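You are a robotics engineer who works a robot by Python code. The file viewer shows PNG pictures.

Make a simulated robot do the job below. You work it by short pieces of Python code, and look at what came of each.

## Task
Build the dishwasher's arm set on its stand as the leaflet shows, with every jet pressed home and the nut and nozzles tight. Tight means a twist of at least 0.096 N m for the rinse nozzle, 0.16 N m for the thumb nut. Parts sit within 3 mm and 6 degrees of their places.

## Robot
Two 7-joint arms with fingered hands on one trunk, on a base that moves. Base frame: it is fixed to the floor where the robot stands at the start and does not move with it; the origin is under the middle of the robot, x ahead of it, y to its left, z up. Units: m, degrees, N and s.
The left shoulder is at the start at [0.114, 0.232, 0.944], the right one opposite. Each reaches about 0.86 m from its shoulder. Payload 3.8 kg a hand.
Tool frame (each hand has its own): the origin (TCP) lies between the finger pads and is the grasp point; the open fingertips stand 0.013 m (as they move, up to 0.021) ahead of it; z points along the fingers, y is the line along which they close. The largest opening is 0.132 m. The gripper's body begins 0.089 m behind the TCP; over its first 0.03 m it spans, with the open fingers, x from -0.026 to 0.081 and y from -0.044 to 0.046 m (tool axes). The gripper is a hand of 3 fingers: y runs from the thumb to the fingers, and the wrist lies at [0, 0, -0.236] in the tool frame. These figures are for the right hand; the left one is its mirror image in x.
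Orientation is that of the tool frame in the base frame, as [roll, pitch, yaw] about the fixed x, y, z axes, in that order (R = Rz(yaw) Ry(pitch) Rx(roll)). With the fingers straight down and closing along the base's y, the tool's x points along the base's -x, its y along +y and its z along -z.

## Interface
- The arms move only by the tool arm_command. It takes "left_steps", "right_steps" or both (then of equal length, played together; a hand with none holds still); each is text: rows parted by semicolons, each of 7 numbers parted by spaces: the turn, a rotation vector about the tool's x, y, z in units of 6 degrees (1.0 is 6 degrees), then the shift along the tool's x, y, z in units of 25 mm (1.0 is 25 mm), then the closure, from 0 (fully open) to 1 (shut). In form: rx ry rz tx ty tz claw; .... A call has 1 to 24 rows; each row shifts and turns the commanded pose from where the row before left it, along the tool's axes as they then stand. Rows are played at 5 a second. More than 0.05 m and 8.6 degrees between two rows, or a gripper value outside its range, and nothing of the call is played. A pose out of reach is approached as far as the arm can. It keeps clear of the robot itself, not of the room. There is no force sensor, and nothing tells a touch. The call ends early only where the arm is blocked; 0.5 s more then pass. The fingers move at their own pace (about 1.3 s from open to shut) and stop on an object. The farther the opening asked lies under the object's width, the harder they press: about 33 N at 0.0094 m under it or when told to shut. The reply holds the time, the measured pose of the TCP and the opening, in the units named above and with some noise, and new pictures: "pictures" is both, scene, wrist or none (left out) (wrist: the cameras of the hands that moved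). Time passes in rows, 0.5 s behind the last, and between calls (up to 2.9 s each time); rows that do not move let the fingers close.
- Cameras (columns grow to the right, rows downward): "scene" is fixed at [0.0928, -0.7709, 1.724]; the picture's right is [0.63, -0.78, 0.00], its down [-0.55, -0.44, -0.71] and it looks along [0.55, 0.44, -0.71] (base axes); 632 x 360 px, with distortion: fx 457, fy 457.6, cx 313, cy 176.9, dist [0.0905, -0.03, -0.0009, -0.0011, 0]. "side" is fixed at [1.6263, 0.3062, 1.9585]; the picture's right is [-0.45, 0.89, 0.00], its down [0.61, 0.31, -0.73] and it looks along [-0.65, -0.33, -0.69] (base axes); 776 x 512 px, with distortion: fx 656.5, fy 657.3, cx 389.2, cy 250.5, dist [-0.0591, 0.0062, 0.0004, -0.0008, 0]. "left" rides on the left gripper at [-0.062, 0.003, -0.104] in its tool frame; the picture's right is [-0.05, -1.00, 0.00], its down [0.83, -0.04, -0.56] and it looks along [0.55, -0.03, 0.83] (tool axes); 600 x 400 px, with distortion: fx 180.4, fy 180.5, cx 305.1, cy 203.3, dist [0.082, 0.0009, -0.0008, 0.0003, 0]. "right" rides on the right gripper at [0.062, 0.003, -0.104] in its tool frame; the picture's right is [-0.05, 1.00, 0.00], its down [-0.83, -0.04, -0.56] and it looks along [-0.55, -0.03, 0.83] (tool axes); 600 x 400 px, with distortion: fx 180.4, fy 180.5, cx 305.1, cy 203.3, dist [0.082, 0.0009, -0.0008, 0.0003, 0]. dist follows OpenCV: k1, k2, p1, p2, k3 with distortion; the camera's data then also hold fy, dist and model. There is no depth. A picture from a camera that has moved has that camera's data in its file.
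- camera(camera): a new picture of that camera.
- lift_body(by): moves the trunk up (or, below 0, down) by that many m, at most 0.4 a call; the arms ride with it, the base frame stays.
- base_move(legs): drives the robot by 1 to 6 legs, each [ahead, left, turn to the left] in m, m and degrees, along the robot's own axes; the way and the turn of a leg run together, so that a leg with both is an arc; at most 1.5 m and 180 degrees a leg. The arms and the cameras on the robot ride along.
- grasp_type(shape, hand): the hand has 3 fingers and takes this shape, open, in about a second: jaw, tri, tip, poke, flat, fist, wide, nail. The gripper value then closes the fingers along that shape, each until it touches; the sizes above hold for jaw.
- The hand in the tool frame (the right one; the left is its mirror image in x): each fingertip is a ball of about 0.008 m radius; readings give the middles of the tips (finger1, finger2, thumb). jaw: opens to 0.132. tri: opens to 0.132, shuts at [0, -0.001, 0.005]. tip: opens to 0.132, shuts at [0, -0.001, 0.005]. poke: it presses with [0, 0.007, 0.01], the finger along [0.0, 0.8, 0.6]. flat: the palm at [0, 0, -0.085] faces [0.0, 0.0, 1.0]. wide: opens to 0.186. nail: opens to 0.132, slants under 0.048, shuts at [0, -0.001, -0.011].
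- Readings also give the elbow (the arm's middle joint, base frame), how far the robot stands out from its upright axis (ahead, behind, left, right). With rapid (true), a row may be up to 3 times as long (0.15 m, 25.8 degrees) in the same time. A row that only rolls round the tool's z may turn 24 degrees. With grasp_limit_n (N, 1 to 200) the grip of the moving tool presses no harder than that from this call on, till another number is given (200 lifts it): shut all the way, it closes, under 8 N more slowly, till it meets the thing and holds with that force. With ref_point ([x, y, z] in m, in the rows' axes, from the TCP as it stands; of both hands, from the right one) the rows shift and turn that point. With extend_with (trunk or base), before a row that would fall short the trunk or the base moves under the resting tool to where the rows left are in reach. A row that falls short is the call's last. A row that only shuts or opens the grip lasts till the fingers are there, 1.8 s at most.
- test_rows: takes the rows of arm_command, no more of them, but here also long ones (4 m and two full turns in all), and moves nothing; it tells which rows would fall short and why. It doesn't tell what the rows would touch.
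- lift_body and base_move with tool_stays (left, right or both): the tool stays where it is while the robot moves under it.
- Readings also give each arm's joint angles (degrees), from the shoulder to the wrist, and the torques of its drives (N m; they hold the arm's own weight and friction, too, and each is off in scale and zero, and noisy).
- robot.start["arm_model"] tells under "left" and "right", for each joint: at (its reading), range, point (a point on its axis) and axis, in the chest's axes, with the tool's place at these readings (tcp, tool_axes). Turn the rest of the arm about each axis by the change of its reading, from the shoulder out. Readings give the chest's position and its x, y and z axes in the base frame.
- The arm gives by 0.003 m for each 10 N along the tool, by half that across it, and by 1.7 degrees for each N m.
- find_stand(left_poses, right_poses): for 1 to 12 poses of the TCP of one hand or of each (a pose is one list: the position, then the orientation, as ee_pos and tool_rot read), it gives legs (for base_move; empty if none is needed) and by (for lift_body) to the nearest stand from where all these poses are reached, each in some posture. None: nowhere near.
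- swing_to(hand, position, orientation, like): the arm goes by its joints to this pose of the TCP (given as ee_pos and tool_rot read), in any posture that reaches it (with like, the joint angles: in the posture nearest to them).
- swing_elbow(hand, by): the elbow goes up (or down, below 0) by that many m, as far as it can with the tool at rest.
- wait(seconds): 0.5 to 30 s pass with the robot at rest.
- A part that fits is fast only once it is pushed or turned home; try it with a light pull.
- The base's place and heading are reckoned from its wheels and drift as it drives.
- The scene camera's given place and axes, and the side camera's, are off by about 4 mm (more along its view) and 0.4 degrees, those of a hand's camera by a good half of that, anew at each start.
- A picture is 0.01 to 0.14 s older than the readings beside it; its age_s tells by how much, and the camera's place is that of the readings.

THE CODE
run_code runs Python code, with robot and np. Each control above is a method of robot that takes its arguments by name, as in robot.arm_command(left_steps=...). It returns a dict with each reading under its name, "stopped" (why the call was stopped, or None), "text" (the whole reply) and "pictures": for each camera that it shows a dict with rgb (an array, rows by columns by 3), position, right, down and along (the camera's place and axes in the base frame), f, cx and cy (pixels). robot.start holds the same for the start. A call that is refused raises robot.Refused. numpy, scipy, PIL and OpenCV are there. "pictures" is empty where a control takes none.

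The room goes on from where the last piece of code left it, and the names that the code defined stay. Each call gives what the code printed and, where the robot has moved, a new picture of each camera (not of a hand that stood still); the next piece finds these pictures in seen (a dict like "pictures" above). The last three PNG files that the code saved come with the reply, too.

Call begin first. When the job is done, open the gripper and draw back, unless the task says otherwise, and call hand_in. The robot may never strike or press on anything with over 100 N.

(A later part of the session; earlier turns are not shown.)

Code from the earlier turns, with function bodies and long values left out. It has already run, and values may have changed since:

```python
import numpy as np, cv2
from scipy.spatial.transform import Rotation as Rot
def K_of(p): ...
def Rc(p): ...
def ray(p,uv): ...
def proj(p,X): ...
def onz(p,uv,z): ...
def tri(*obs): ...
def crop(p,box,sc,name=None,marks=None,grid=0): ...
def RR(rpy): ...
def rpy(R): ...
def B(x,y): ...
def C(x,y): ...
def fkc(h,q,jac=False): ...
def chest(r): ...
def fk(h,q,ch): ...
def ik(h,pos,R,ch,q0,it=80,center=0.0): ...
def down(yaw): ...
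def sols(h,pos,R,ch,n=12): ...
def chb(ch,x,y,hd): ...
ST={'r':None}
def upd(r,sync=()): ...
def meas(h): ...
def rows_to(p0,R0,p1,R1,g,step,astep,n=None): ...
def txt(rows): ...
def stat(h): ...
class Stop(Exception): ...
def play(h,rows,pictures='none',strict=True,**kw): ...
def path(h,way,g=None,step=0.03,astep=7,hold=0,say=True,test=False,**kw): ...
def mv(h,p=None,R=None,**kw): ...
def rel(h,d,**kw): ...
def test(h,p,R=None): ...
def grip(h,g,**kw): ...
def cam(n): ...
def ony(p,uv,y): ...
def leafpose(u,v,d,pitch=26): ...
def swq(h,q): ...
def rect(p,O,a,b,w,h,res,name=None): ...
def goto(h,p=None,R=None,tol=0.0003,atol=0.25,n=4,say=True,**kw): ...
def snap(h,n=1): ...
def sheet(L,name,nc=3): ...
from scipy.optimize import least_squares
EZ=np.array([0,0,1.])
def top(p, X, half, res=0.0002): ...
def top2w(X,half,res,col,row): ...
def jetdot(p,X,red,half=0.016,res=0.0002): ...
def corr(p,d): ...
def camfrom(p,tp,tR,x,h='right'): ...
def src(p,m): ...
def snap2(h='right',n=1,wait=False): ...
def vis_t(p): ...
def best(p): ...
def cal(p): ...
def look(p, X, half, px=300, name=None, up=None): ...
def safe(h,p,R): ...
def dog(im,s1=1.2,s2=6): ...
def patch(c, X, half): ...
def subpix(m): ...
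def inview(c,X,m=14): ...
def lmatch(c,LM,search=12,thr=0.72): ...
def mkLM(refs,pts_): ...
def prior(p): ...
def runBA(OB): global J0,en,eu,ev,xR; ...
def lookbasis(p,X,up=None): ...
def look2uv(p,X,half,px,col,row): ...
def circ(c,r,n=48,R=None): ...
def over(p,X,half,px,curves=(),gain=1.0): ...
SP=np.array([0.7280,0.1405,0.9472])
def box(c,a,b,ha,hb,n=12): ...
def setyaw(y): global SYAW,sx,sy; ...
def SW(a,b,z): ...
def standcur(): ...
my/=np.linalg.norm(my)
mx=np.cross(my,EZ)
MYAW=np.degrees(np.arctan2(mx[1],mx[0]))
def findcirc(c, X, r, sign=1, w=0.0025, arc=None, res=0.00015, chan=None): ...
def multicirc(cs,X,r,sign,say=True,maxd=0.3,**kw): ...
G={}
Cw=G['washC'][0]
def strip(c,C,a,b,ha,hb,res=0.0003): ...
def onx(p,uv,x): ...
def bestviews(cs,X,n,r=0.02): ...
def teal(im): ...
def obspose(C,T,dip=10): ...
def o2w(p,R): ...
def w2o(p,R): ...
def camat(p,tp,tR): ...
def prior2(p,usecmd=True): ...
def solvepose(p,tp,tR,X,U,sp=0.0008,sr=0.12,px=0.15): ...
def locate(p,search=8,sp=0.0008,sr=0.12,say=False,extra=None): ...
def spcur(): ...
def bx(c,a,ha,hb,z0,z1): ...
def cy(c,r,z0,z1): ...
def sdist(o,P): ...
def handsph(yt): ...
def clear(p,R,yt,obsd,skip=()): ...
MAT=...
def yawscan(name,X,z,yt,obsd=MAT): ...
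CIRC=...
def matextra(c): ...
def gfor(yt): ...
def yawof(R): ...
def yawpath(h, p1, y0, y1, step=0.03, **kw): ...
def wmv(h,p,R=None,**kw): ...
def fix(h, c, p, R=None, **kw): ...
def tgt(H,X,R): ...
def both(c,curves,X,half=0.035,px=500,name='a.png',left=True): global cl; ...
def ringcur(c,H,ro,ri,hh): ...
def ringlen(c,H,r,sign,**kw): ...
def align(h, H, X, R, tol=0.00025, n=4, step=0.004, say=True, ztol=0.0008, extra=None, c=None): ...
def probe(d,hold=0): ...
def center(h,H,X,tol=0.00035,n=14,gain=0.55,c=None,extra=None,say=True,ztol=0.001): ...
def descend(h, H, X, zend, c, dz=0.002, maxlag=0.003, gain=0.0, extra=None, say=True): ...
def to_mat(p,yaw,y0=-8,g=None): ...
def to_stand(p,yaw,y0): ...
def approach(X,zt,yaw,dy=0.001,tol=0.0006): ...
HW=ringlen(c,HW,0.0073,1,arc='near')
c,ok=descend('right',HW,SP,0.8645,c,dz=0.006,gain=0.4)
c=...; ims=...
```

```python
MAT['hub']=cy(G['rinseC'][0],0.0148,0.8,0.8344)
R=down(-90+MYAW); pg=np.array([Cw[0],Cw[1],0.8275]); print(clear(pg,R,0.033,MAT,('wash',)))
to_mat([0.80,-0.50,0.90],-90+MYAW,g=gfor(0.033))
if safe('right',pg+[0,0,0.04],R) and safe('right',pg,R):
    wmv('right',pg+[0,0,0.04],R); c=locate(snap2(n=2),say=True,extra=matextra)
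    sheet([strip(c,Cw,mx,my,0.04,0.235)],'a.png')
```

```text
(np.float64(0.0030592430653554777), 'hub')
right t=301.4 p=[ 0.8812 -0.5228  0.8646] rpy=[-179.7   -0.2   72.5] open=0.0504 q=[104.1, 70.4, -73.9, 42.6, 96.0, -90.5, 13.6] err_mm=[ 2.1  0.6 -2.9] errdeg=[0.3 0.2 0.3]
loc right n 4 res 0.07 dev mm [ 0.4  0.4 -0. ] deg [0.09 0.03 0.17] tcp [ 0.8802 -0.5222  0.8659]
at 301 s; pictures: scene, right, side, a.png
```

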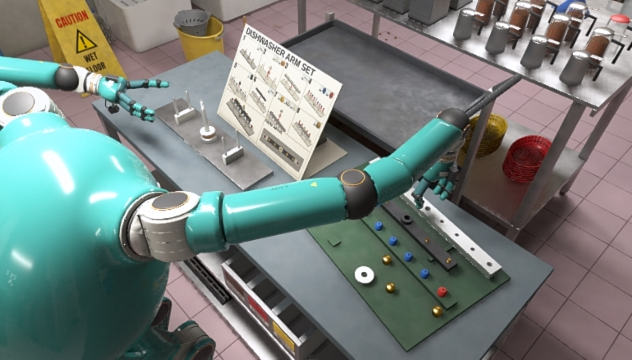

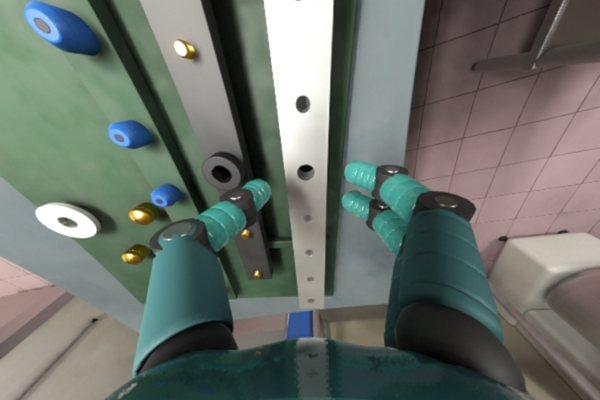

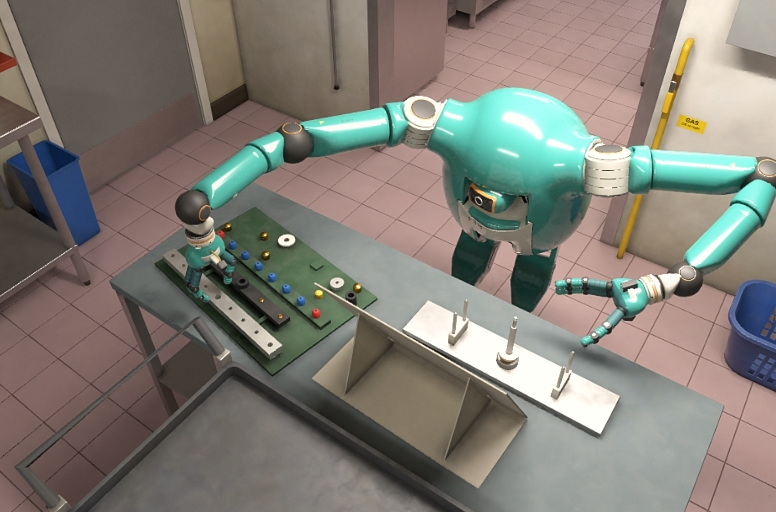

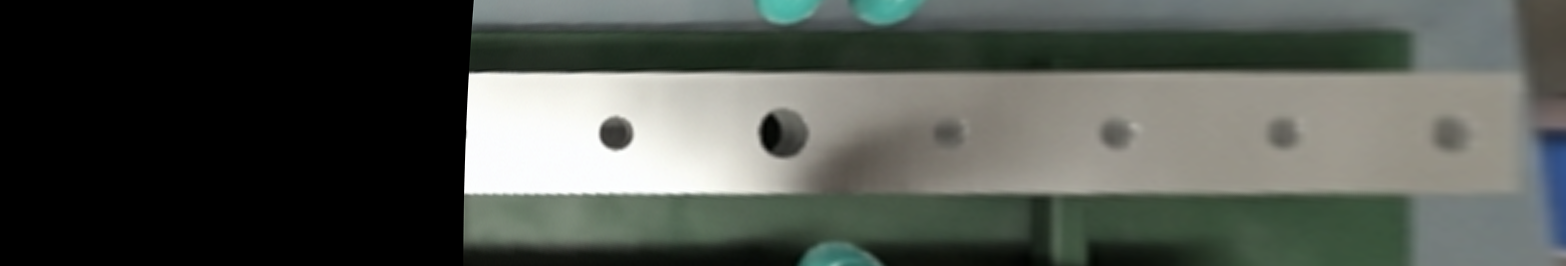

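```python
c=approach(Cw,0.8272,-90+MYAW,dy=0.0); tq0=np.array(c['tq'])
grip('right',1.0,grasp_limit_n=30); CIRC.pop('washC')
c=locate(snap2(),say=True,extra=matextra); print(c['tips']); ims=[strip(c,Cw,mx,my,0.03,0.235)]
o=findcirc(c,Cw,0.0073,1); print(o); HA=c['wR'].T@(o[0]-c['wp']); print('in hand',HA); AA=c['wR'].T@np.c_[mx,my,EZ]
rel('right',[0,0,0.02],step=0.004)
c=locate(snap2(),say=True,extra=matextra); print(c['tips'],np.array(c['tq'])-tq0); X=c['wp']+c['wR']@HA; A=c['wR']@AA
ims+=[strip(c,X,A[:,0],A[:,1],0.03,0.235)]
sheet(ims,'a.png',1)
```

```text
center [0.96, 0.57, 0.38, 0.76, 0.4] err [-0.12  0.38  0.3 ] n 3 res 0.08
right t=307.0 p=[ 0.8788 -0.5237  0.8257] rpy=[-179.9   -0.1   72. ] open=0.0321 q=[99.5, 69.8, -73.0, 43.6, 95.9, -86.3, 14.6] err_mm=[ 0.   1.5 -3.6] errdeg=[0.3 0.1 0.1]
loc right n 2 res 0.14 dev mm [ 0.6  0.6 -0.5] deg [ 0.08 -0.05  0.04] tcp [ 0.8792 -0.5238  0.8267]
[[ 0.0115  0.0231  0.0047]
 [-0.0117  0.0227  0.0056]
 [ 0.0002 -0.0235  0.0038]]
(array([ 0.8792, -0.5235,  0.8285]), np.float64(0.007316895185587556), np.float64(7.485241983246982e-05), np.float64(0.9722222222222222))
in hand [ 0.0003 -0.0001 -0.0018]
right t=308.5 p=[ 0.8805 -0.5238  0.846 ] rpy=[-179.9   -0.1   71.9] open=0.032 q=[101.4, 70.4, -72.4, 43.9, 95.3, -88.6, 14.9] err_mm=[ 1.7  1.4 -3.3] errdeg=[ 0.3  0.1 -0. ]
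loc right n 0 res 0.00 dev mm [0. 0. 0.] deg [0. 0. 0.] tcp [ 0.8798 -0.5233  0.8461]
[[ 0.0115  0.0231  0.0047]
 [-0.0117  0.0227  0.0056]
 [-0.0004 -0.0228  0.0032]] [ 3.14  0.51  1.08  0.29  0.01 -0.03  0.07]
at 309 s; pictures: scene, right, side, a.png
```

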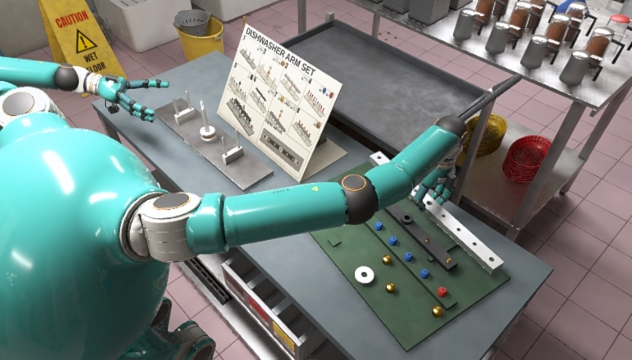

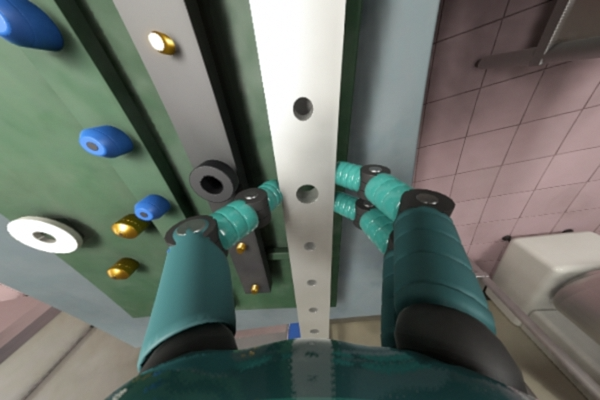

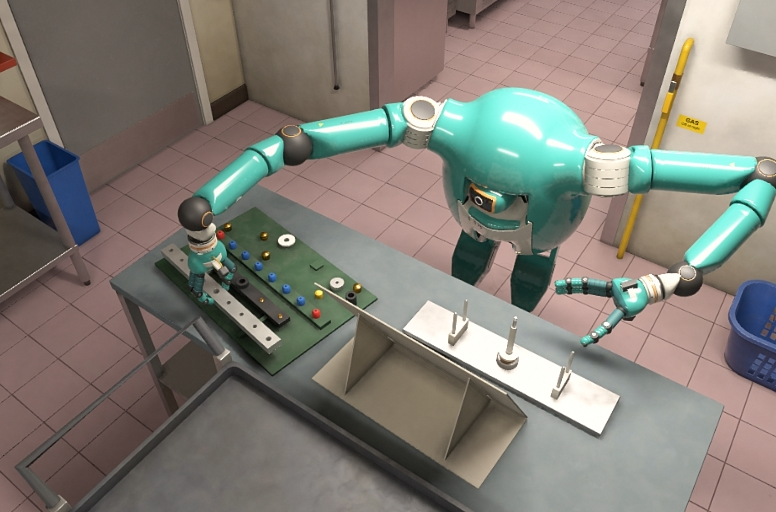

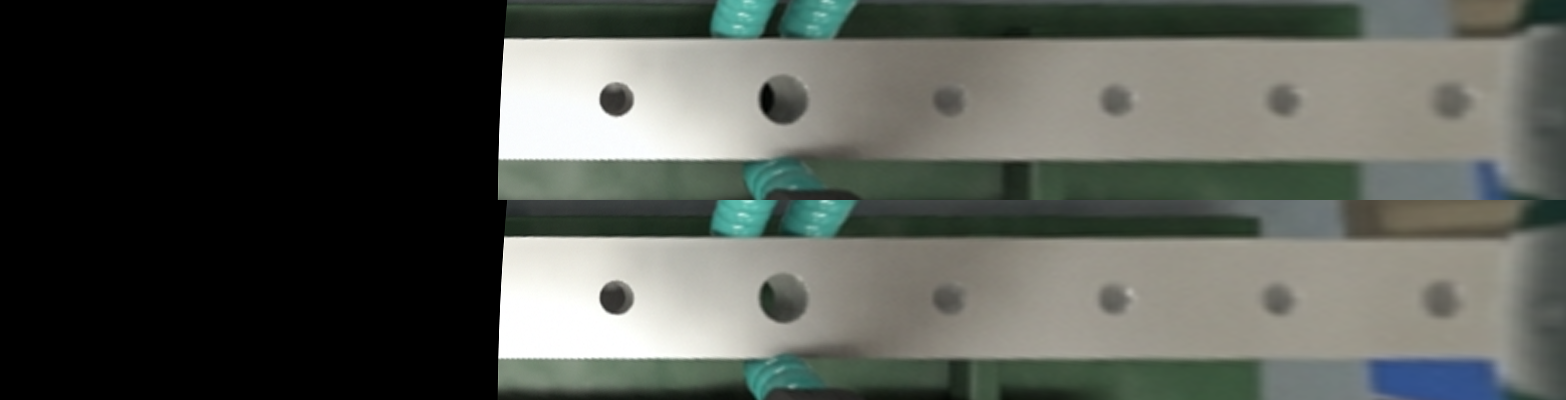

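```python
MAT.pop('wash')
pL2,RL2=obspose([0.535,0.345,0.91],SP,15)
if safe('left',pL2,RL2): mv('left',pL2,RL2)
print([ (meas('left')[0]+meas('left')[1]@np.array(t)).round(3) for t in ST['r']['left_fingertips']])
wmv('right',[0.865,-0.52,0.90],step=0.015)
R=down(-98)
wmv('right',[0.70,-0.47,0.97],R,step=0.02); wmv('right',[0.675,-0.2,0.99],R,step=0.02)
p=tgt(HA,[SP[0],SP[1],SP[2]+0.045],R)
if safe('right',p,R): wmv('right',p,R,step=0.02)
c=locate(snap2(n=2),say=True)
```

```text
left t=309.4 p=[0.6167 0.2594 0.9417] rpy=[179.7 -74.8 -46.5] open=0.132 q=[118.5, 145.4, -125.4, 141.6, 3.5, 26.5, -25.6] err_mm=[-0.4 -2.9 -1.3] errdeg=[ 0.1  0.2 -0.1]
[array([0.564, 0.208, 0.929]), array([0.568, 0.204, 0.953]), array([0.674, 0.308, 0.941])]
right t=310.6 p=[ 0.8653 -0.5182  0.8955] rpy=[180.   -0.1  71.9] open=0.032 q=[104.4, 74.9, -72.0, 50.7, 95.6, -92.9, 18.3] err_mm=[ 0.3  1.8 -4.5] errdeg=[ 0.2  0.  -0. ]
right t=313.0 p=[ 0.7009 -0.4702  0.9679] rpy=[-179.9    0.2   81.9] open=0.031 q=[100.8, 105.7, -63.5, 102.6, 106.7, -95.8, 32.1] err_mm=[ 0.9 -0.2 -2.1] errdeg=[-0.2  0.1 -0.1]
right t=316.3 p=[ 0.6743 -0.1989  0.9885] rpy=[-179.6    0.2   81.8] open=0.031 q=[121.6, 74.9, -66.1, 118.7, 112.2, -98.6, 82.4] err_mm=[-0.7  1.1 -1.5] errdeg=[-0.1  0.4 -0.2]
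right t=320.5 p=[0.726  0.141  0.9888] rpy=[-179.9   -0.1   82. ] open=0.0309 q=[133.7, 12.2, -71.4, 58.0, 101.7, -98.5, 84.4] err_mm=[-2.1  0.9 -1.6] errdeg=[0.1 0.1 0. ]
loc right n 75 res 0.07 dev mm [-0.8  0.1 -0.7] deg [ 0.03 -0.09  0.02] tcp [0.7259 0.1403 0.9885]
at 320 s; pictures: scene, right, left, side
```

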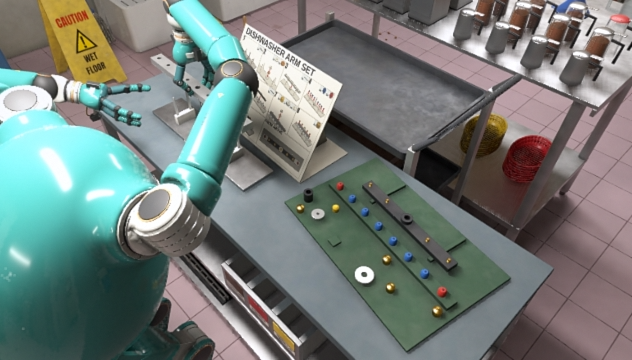

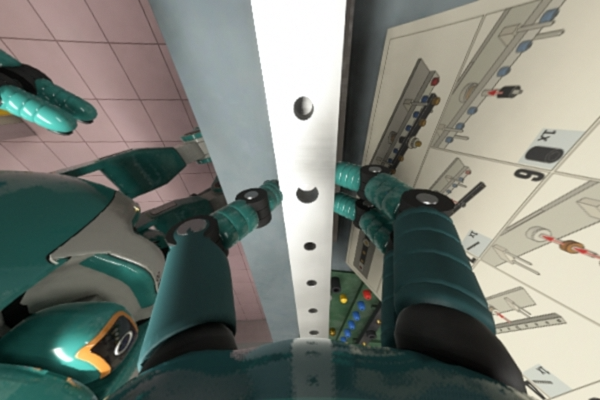

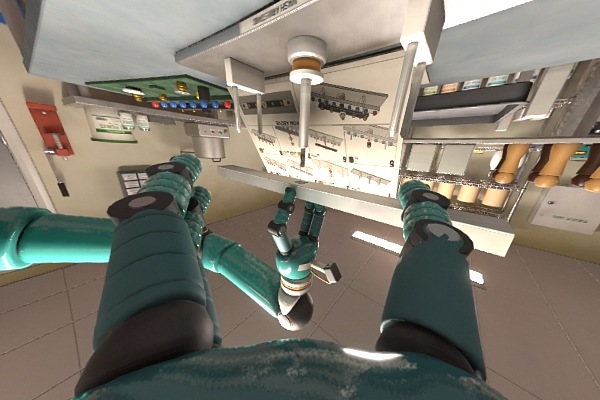

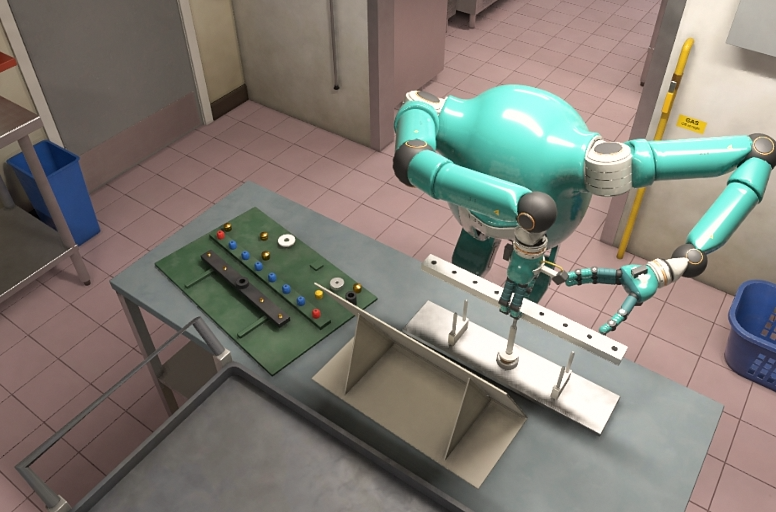

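```python
def findcircR(c,X,A,r,sign,**kw):
    # circle in a tilted plane: transform the camera into the part's frame
    q=dict(c); q['position']=A.T@(c['position']-X); q['right'],q['down'],q['along']=Rc(c)@A
    o=findcirc(q,np.zeros(3),r,sign,**kw)
    return None if o is None else (X+A@o[0],)+o[1:]
def fitbar(c,H,A0,bs,say=True):
    X=c['wp']+c['wR']@H; A=c['wR']@A0
    for it in range(2):
        oo=[]
        for b,r_ in bs:
            P=X+b*A[:,1]
            if not inview(c,P,6): continue
            o=findcircR(c,P,A,r_,1,w=0.003)
            if o and o[2]<0.0004: oo.append((b,proj(c,o[0])))
        def f(x):
            An=A@Rot.from_rotvec([x[3],0,x[4]]).as_matrix()
            return np.r_[np.concatenate([proj(c,X+x[:3]+b*An[:,1])-uv for b,uv in oo])/0.15,x[2]/0.001]
        s_=least_squares(f,np.zeros(5),x_scale=1e-3,loss='soft_l1'); x=s_.x; X=X+x[:3]; A=A@Rot.from_rotvec([x[3],0,x[4]]).as_matrix()
    if say: print('bar',[b for b,_ in oo],'res',(s_.fun[:-1]*0.15).round(2),'H',c['wR'].T@(X-c['wp']),'world rot vs stand',np.degrees(Rot.from_matrix(A@np.c_[sx,sy,EZ].T).as_rotvec()).round(2))
    return c['wR'].T@(X-c['wp']),c['wR'].T@A
WH=[(0.05,0.0048),(0,0.0073),(-0.05,0.0048),(-0.1,0.0048),(-0.15,0.0048),(-0.2,0.0058)]
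HA,AA=fitbar(c,HA,AA,WH)
def barcur(c,H,A0,hw=0.018,hl=0.22,th=0.018,r=0.0073):
    X=c['wp']+c['wR']@H; A=c['wR']@A0; g=(0,255,0)
    return [(box(X,A[:,0],A[:,1],hw,hl,60),g),(box(X-th*A[:,2],A[:,0],A[:,1],hw,hl,60),(255,0,0)),(circ(X,r,16,A),g),(circ(X-th*A[:,2],r,16,A),(255,0,0))]
cl=locate(snap2('left',2),10,0.003,0.4,True); X=c['wp']+c['wR']@HA; A=c['wR']@AA; cur=barcur(c,HA,AA)+spcur()
sheet([over(cl,X+b*A[:,1]-0.01*EZ,0.04,500,cur) for b in(0.21,0,-0.21)]+[over(c,X,0.04,500,cur)],'a.png',2)
```

```text
bar [0.05, 0, -0.05, -0.1, -0.15, -0.2] res [-0.06 -0.    0.13  0.02 -0.   -0.07 -0.02  0.01 -0.02  0.09 -0.   -0.05] H [ 0.0006  0.0006 -0.0017] world rot vs stand [-0.04 -0.04 -0.07]
loc left n 162 res 0.11 dev mm [-2.5  2.4  0.5] deg [-0.13 -0.43  0.16] tcp [0.6147 0.263  0.9426]
at 320 s; pictures: a.png
```

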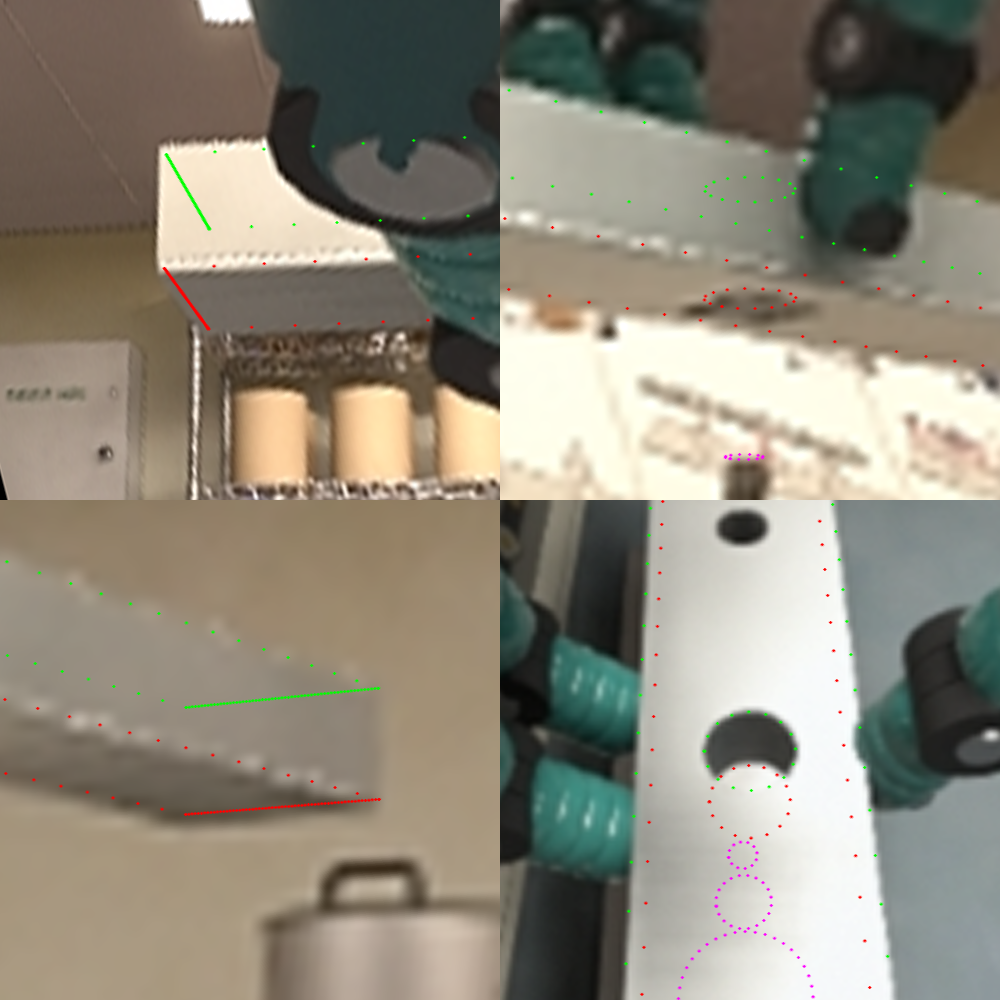

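```python
Astand=np.c_[sx,sy,EZ]
c=center('right',HA,[SP[0],SP[1],SP[2]+0.02+0.005],tol=0.0008,c=c)
c=center('right',HA,[SP[0],SP[1],0.9185+0.02+0.002],c=c)
c,ok=descend('right',HA,SP,0.9255,c,dz=0.0025,gain=0.3)
HA,AA=fitbar(c,HA,AA,WH)
cl=locate(snap2('left',2),10,0.003,0.4,True); X=c['wp']+c['wR']@HA; A=c['wR']@AA
def pincur(): return [circ(SW(a*0.0228,s_*0.125,0.9),0.0035,10) for a in(-1,1) for s_ in(-1,1)]
cur=barcur(c,HA,AA,th=0.02)+spcur()+pincur()
sheet([over(cl,X+b*A[:,1]-0.01*EZ,0.04,500,cur) for b in(0.125,-0.125)]+[over(c,X,0.04,500,cur),over(c,SW(0,-0.125,0.91),0.04,500,cur)],'a.png',2)
```

```text
center [1.5, 0.91, 1.33, 0.25] err [-0.1  -0.23  0.11] n 70 res 0.09
center [0.25, 0.29, 0.29] err [ 0.17 -0.23  0.92] n 57 res 0.10
  z 0.9382 lag 1.1 lat [-0.87 -0.33] tq [20.41, 6.37, 7.43, -0.73] open 0.0309
  z 0.9360 lag 1.4 lat [0.13 0.16] tq [20.2, 6.4, 7.41, -0.6] open 0.0313
  z 0.9336 lag 1.5 lat [-0.17 -0.46] tq [20.21, 5.35, 7.36, -1.18] open 0.0313
  z 0.9317 lag 2.1 lat [ 0.45 -0.16] tq [20.25, 5.54, 7.4, -0.57] open 0.0313
  z 0.9289 lag 1.9 lat [-0.22 -0.05] tq [20.39, 5.21, 7.65, -0.46] open 0.0313
  z 0.9273 lag 1.8 lat [-0.08  0.08] tq [20.15, 5.32, 7.45, -0.44] open 0.0313
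bar [0.05, 0, -0.05, -0.1, -0.15, -0.2] res [-0.02  0.01  0.04 -0.02 -0.02 -0.01 -0.    0.01  0.01  0.05 -0.01 -0.04] H [ 0.0006  0.0003 -0.0017] world rot vs stand [-0.12 -0.09 -0.11]
loc left n 99 res 0.11 dev mm [-2.2  2.4  0.8] deg [-0.09 -0.37  0.14] tcp [0.615  0.2631 0.943 ]
at 328 s; pictures: scene, right, side, a.png
```

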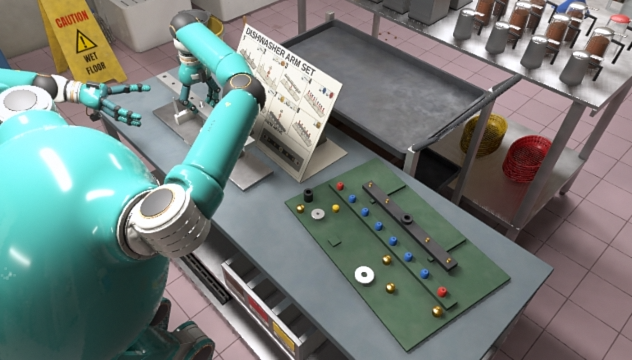

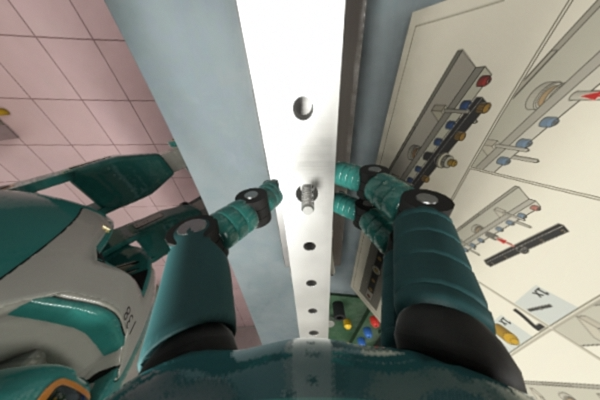

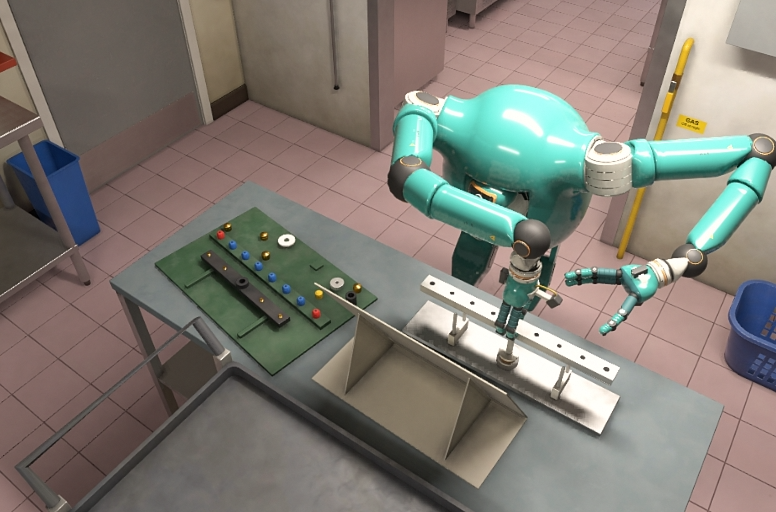

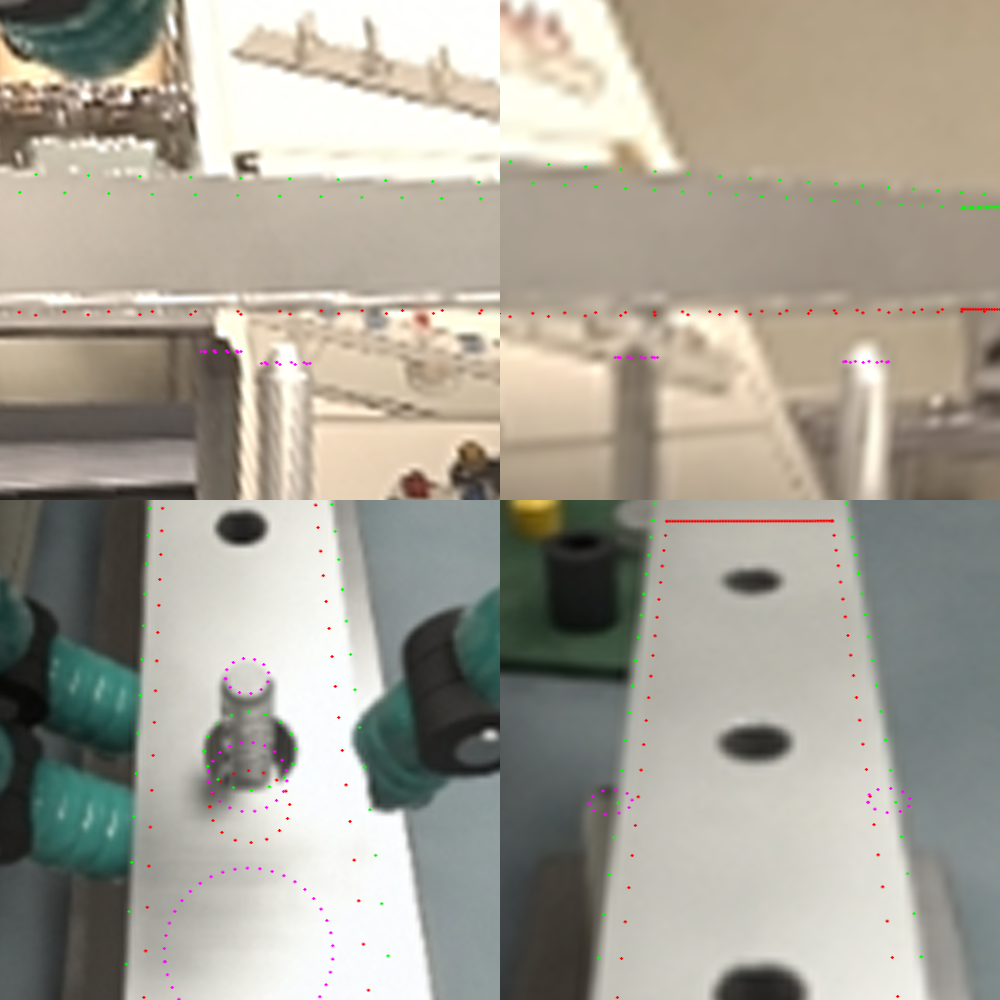

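```python
c,ok=descend('right',HA,SP,0.905,c,dz=0.004,gain=0.3)
if ok: c,ok=descend('right',HA,SP,0.8655,c,dz=0.006,gain=0.3)
HA,AA=fitbar(c,HA,AA,WH)
cl=locate(snap2('left',2),10,0.003,0.4,True); cur=barcur(c,HA,AA,th=0.019)+spcur()
sheet([over(cl,[SP[0],SP[1],0.895],0.08,700,cur),over(cl,SW(0,0.125,0.85),0.05,700,cur)],'a.png',2)
```

```text
z 0.9234 lag 0.1 lat [-0.46 -0.43] tq [20.39, 5.3, 7.38, -0.56] open 0.0313
  z 0.9196 lag 0.3 lat [-0.55 -0.51] tq [19.49, 4.89, 6.96, -0.2] open 0.0313
  z 0.9148 lag -0.5 lat [-0.33 -0.24] tq [20.19, 5.42, 7.53, -0.69] open 0.0313
  z 0.9110 lag -0.3 lat [-0.33 -0.31] tq [20.44, 5.95, 7.51, -0.39] open 0.0313
  z 0.9064 lag -0.9 lat [ 0.17 -0.47] tq [20.49, 5.19, 7.6, -0.66] open 0.0313
  z 0.9048 lag -0.2 lat [-0.1   0.35] tq [20.33, 5.01, 7.58, -0.6] open 0.0313
  z 0.8986 lag -0.3 lat [0.02 0.74] tq [20.27, 4.57, 7.75, -0.46] open 0.0313
  z 0.8923 lag -0.5 lat [-0.11  0.69] tq [20.93, 5.04, 7.74, -0.72] open 0.0313
  z 0.8862 lag -0.7 lat [0.65 0.12] tq [20.75, 5.83, 7.59, -0.35] open 0.0313
  z 0.8803 lag -0.5 lat [-0.08  0.39] tq [20.32, 4.68, 7.64, -0.19] open 0.0313
  z 0.8746 lag -0.2 lat [-0.11  0.07] tq [20.36, 5.49, 7.67, -0.13] open 0.0313
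  z 0.8692 lag 0.3 lat [-0.23 -0.36] tq [19.73, 4.71, 7.09, -0.67] open 0.0313
  z 0.8654 lag -0.1 lat [-0.24 -0.5 ] tq [19.22, 4.72, 6.87, 0.1] open 0.0313
bar [0.05, 0, -0.05, -0.2] res [-0.48 -0.02  0.77  0.19  4.73 -0.79 -0.64  0.04] H [ 0.0009  0.0008 -0.0023] world rot vs stand [ 0.51 -0.15  1.04]
loc left n 77 res 0.14 dev mm [-2.4  2.   0.4] deg [-0.14 -0.44  0.19] tcp [0.6149 0.2629 0.9425]
at 337 s; pictures: scene, right, side, a.png
```

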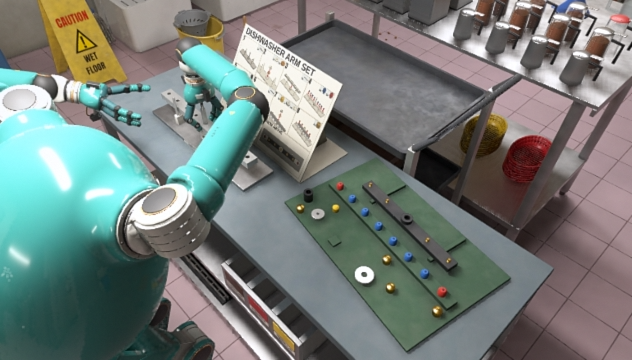

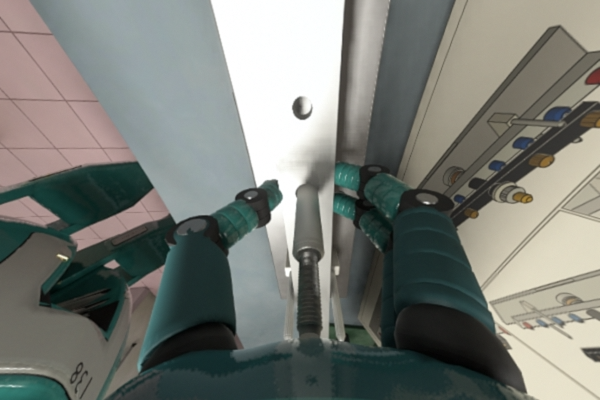

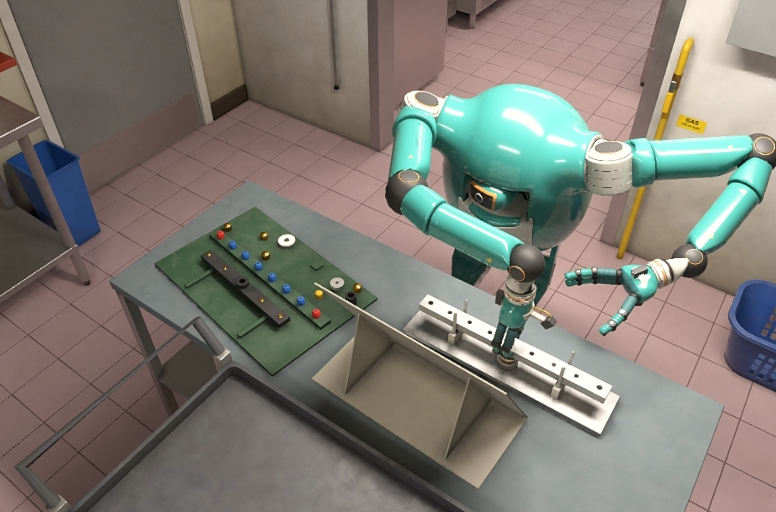

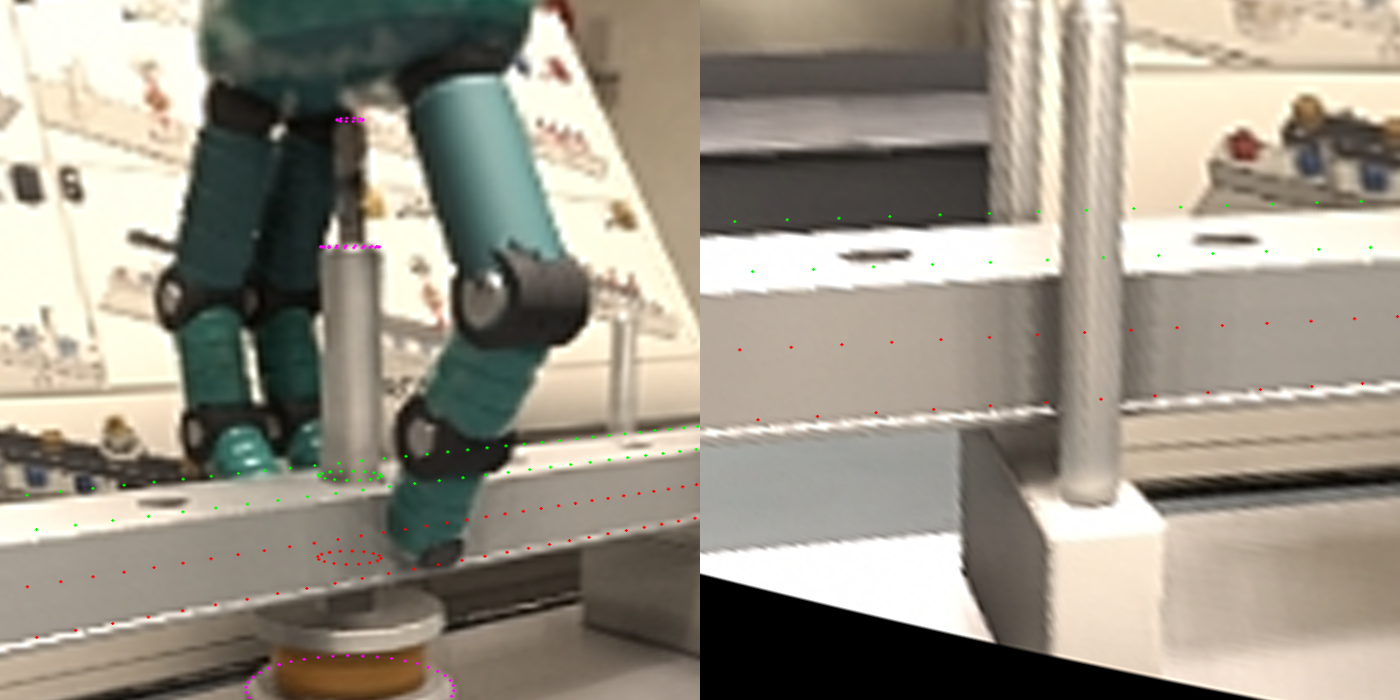

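```python
rel('right',[0,0,-0.0015],say=False)
ims=[]
for f in(8,4,2.5,1.5,1):
    grip('right',1.0,grasp_limit_n=f,hold=4,say=False); print(f,ST['r']['right_opening'],ST['r']['right_joint torques'])
    cl=locate(snap2('left'),10,0.003,0.4); ims.append(over(cl,[SP[0],SP[1],0.845],0.035,300))
grip('right',gfor(0.036))
rel('right',[0,0,0.12],step=0.02)
cl=locate(snap2('left'),10,0.003,0.4); ims.append(over(cl,[SP[0],SP[1],0.845],0.035,300))
sheet(ims,'a.png',3)
```

```text
8 0.0313 [20.16, 3.45, 7.93, 0.36, 0.52, 0.16, 0.09]
4 0.0306 [20.26, 3.93, 7.73, 0.07, 0.35, 0.03, 0.08]
2.5 0.0311 [18.77, 3.98, 6.69, 0.21, 0.31, 0.04, 0.08]
1.5 0.0324 [18.68, 4.05, 6.47, 0.25, 0.29, 0.0, 0.09]
1 0.0318 [18.24, 3.56, 6.25, 0.07, 0.24, 0.01, 0.07]
right t=345.0 p=[0.7284 0.139  0.8622] rpy=[-179.9   -0.1   82. ] open=0.0564 q=[121.4, 10.7, -76.9, 64.3, 93.5, -88.4, 87.4] err_mm=[-0.7 -0.8 -2. ] errdeg=[0.1 0.1 0. ]
right t=347.4 p=[0.7282 0.1402 0.9823] rpy=[-179.9   -0.1   82. ] open=0.0564 q=[132.8, 12.0, -69.8, 58.3, 99.7, -99.4, 84.7] err_mm=[-0.9  0.4 -1.9] errdeg=[0.1 0.1 0. ]
at 347 s; pictures: scene, right, side, a.png
```

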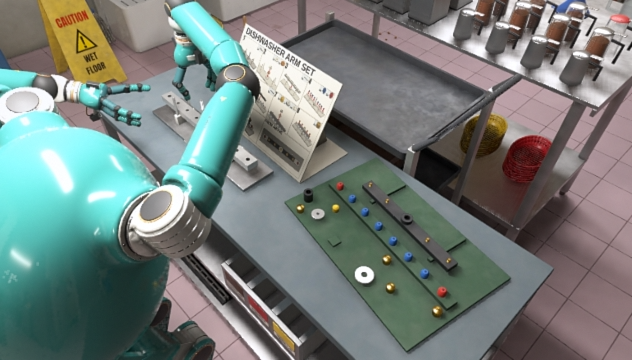

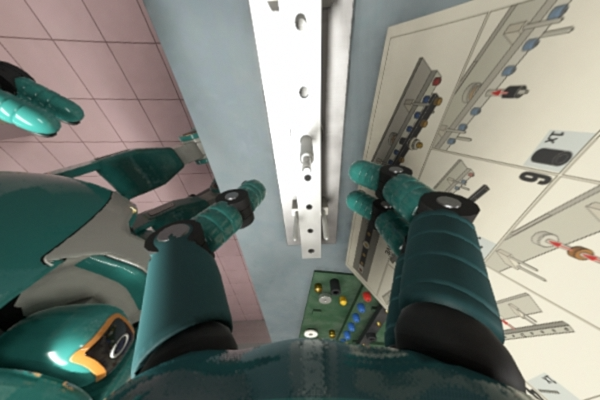

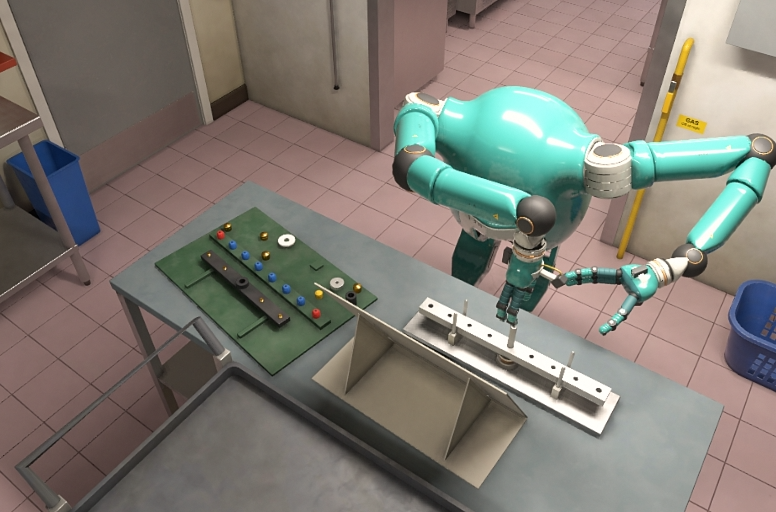

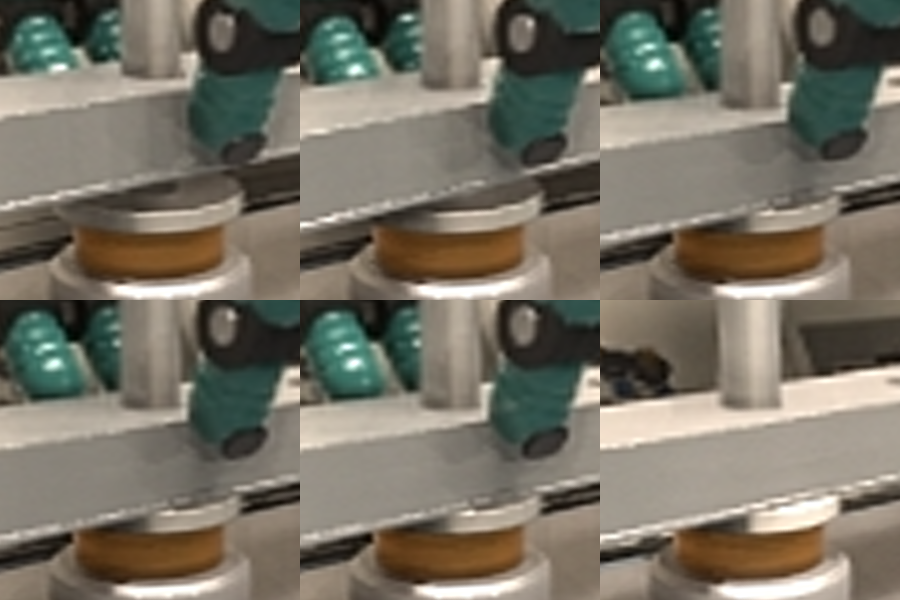

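```python
WV=[locate(snap2(n=2),say=True)]
for p_,y in [(SW(0,0.10,0.985),-98),(SW(0,0.06,0.985),-30),(SW(0.01,-0.06,0.98),-8),(SW(0.01,-0.15,0.935),-8),(SW(0.0,-0.15,0.935),60)]:
    if safe('right',p_,down(y)): wmv('right',p_,down(y),say=False); WV.append(locate(snap2(n=2),say=True))
ZW=0.8545; HB_=[-0.2,-0.15,-0.1,-0.05,0.05,0.1,0.15,0.2]; HO={}
for b in HB_:
    X,r_=multicirc(WV,SW(0,b,ZW),0.0058 if abs(b)>0.19 else 0.0048,1,maxd=0.36,w=0.003); HO[b]=X; print('   ',b,((X-SW(0,b,ZW))@Astand*1000).round(2))
sheet([strip(c,SW(0,0,ZW),sx,sy,0.03,0.235) for c in WV],'a.png',1)
STD={'spindle':cy(SP,0.007,0.8,0.9185),'stud':cy(SP,0.004,0.8,0.9472)}
for a in(-1,1):
    for s_ in(-1,1): STD['pin%d%d'%(a,s_)]=cy(SW(a*0.0228,s_*0.125,0),0.0038,0.8,0.9035)
for b in HB_: STD['J%g'%b]=cy(SW(0,b,0),0.009,0.85,0.8745)
for b in HB_: yawscan('J%g'%b,SW(0,b,0),ZW+0.014,0.019,STD)
```

```text
loc right n 74 res 0.09 dev mm [-0.3 -0.4 -0.9] deg [-0.03 -0.13 -0.01] tcp [0.7275 0.1398 0.9821]
NOT in reach [0.7419 0.2395 0.985 ] right hand would fall short: row 2 (row 2: the arm is stretched; short by 0.036 m and 0.0 degrees; no clear posture reaches the last pose from here; it does with the base 0.071 m ahead and 0.071 to the left; it does with the tool turned by [30.0, -4.0, 0.0] degrees about the base axes; with extend_w
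loc right n 99 res 0.08 dev mm [-0.1 -0.1 -1.2] deg [0.   0.05 0.05] tcp [0.735  0.2006 0.982 ]
loc right n 110 res 0.09 dev mm [ 0.6  0.  -1.1] deg [ 0.03  0.01 -0.01] tcp [0.7296 0.0797 0.9776]
loc right n 72 res 0.06 dev mm [-0.8 -1.  -0.6] deg [ 0.   -0.03 -0.02] tcp [ 0.7151 -0.0112  0.9332]
loc right n 81 res 0.08 dev mm [-0.5 -0.3 -0.2] deg [0.03 0.   0.19] tcp [ 0.7062 -0.0088  0.9335]
[ 0.7005 -0.0579  0.8554] dia 12.0 3 med px 0.15
    -0.2 [ 0.36 -0.27  0.88]
[ 0.7073 -0.0082  0.8557] dia 9.8 4 med px 0.185
    -0.15 [ 0.2  -0.11  1.19]
[0.714  0.0415 0.8558] dia 9.6 5 med px 0.09
    -0.1 [-0.12  0.03  1.26]
[0.7207 0.0912 0.856 ] dia 9.5 5 med px 0.11
    -0.05 [-0.39  0.15  1.47]
[0.7344 0.1903 0.856 ] dia 9.7 4 med px 0.16999999999999998
    0.05 [-0.54  0.17  1.5 ]
[0.7411 0.2398 0.8563] dia 9.7 3 med px 0.09
    0.1 [-0.88  0.13  1.78]
[0.7479 0.2894 0.8562] dia 9.7 2 med px 0.005
    0.15 [-1.02  0.19  1.71]
[0.7547 0.3389 0.8562] dia 11.8 2 med px 0.065
    0.2 [-1.18  0.23  1.73]
J-0.2 -170:5 -160:9 -150:13 -140:18 -130:23 -120:28 -110:30 -100:26 -90:22 -80:18 -70:14 -60:8 -50:3 -40:-1 -30:-2 -20:-1 -10:1 0:-1 10:-2 20:-1 30:2 40:6 50:12 60:17 70:21 80:25 90:29 100:30 110:25 120:20 130:15 140:10 150:6 160:3 170:2
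J-0.15 -170:-2 -160:-7 -150:-13 -140:-12 -130:-7 -120:-1 -110:5 -100:1 -90:-4 -80:-9 -70:-14 -60:-9 -50:-3 -40:-9 -30:-14 -20:-9 -10:-4 0:-7 10:-12 20:-11 30:-6 40:-6 50:-11 60:-12 70:-6 80:-1 90:4 100:1 110:-4 120:-10 130:-15 140:-10 150:-4 160:-1 170:1
J-0.1 -170:-12 -160:-11 -150:-6 -140:-6 -130:-11 -120:-12 -110:-6 -100:-1 -90:4 -80:1 -70:-4 -60:-10 -50:-15 -40:-10 -30:-4 -20:-1 -10:1 0:-1 10:-2 20:-7 30:-13 40:-12 50:-7 60:-1 70:5 80:1 90:-4 100:-9 110:-14 120:-9 130:-3 140:-9 150:-14 160:-9 170:-4
J-0.05 -170:-5 -160:-1 -150:2 -140:6 -130:12 -120:15 -110:12 -100:10 -90:11 -80:14 -70:15 -60:9 -50:2 -40:-6 -30:-14 -20:-17 -10:-9 0:-14 10:-16 20:-9 30:-1 40:7 50:13 60:19 70:23 80:26 90:22 100:18 110:14 120:8 130:3 140:-1 150:-2 160:-10 170:-16
J0.05 -170:-16 -160:-9 -150:-1 -140:7 -130:13 -120:19 -110:23 -100:26 -90:22 -80:18 -70:14 -60:8 -50:3 -40:-1 -30:-2 -20:-10 -10:-16 0:-12 10:-5 20:-1 30:2 40:6 50:12 60:15 70:12 80:10 90:11 100:14 110:15 120:9 130:2 140:-6 150:-14 160:-17 170:-9
J0.1 -170:-2 -160:-7 -150:-13 -140:-12 -130:-7 -120:-1 -110:5 -100:1 -90:-4 -80:-9 -70:-14 -60:-9 -50:-3 -40:-9 -30:-14 -20:-9 -10:-4 0:-7 10:-12 20:-11 30:-6 40:-6 50:-11 60:-12 70:-6 80:-1 90:4 100:1 110:-4 120:-10 130:-15 140:-10 150:-4 160:-1 170:1
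J0.15 -170:-12 -160:-11 -150:-6 -140:-6 -130:-11 -120:-12 -110:-6 -100:-1 -90:4 -80:1 -70:-4 -60:-10 -50:-15 -40:-10 -30:-4 -20:-1 -10:1 0:-1 10:-2 20:-7 30:-13 40:-12 50:-7 60:-1 70:5 80:1 90:-4 100:-9 110:-14 120:-9 130:-3 140:-9 150:-14 160:-9 170:-4
J0.2 -170:-2 -160:-1 -150:2 -140:6 -130:12 -120:17 -110:21 -100:25 -90:29 -80:30 -70:25 -60:20 -50:15 -40:10 -30:6 -20:3 -10:2 0:3 10:5 20:9 30:13 40:18 50:23 60:28 70:30 80:26 90:22 100:18 110:14 120:8 130:3 140:-1 150:-2 160:-1 170:1
at 355 s; pictures: scene, right, side, a.png
```

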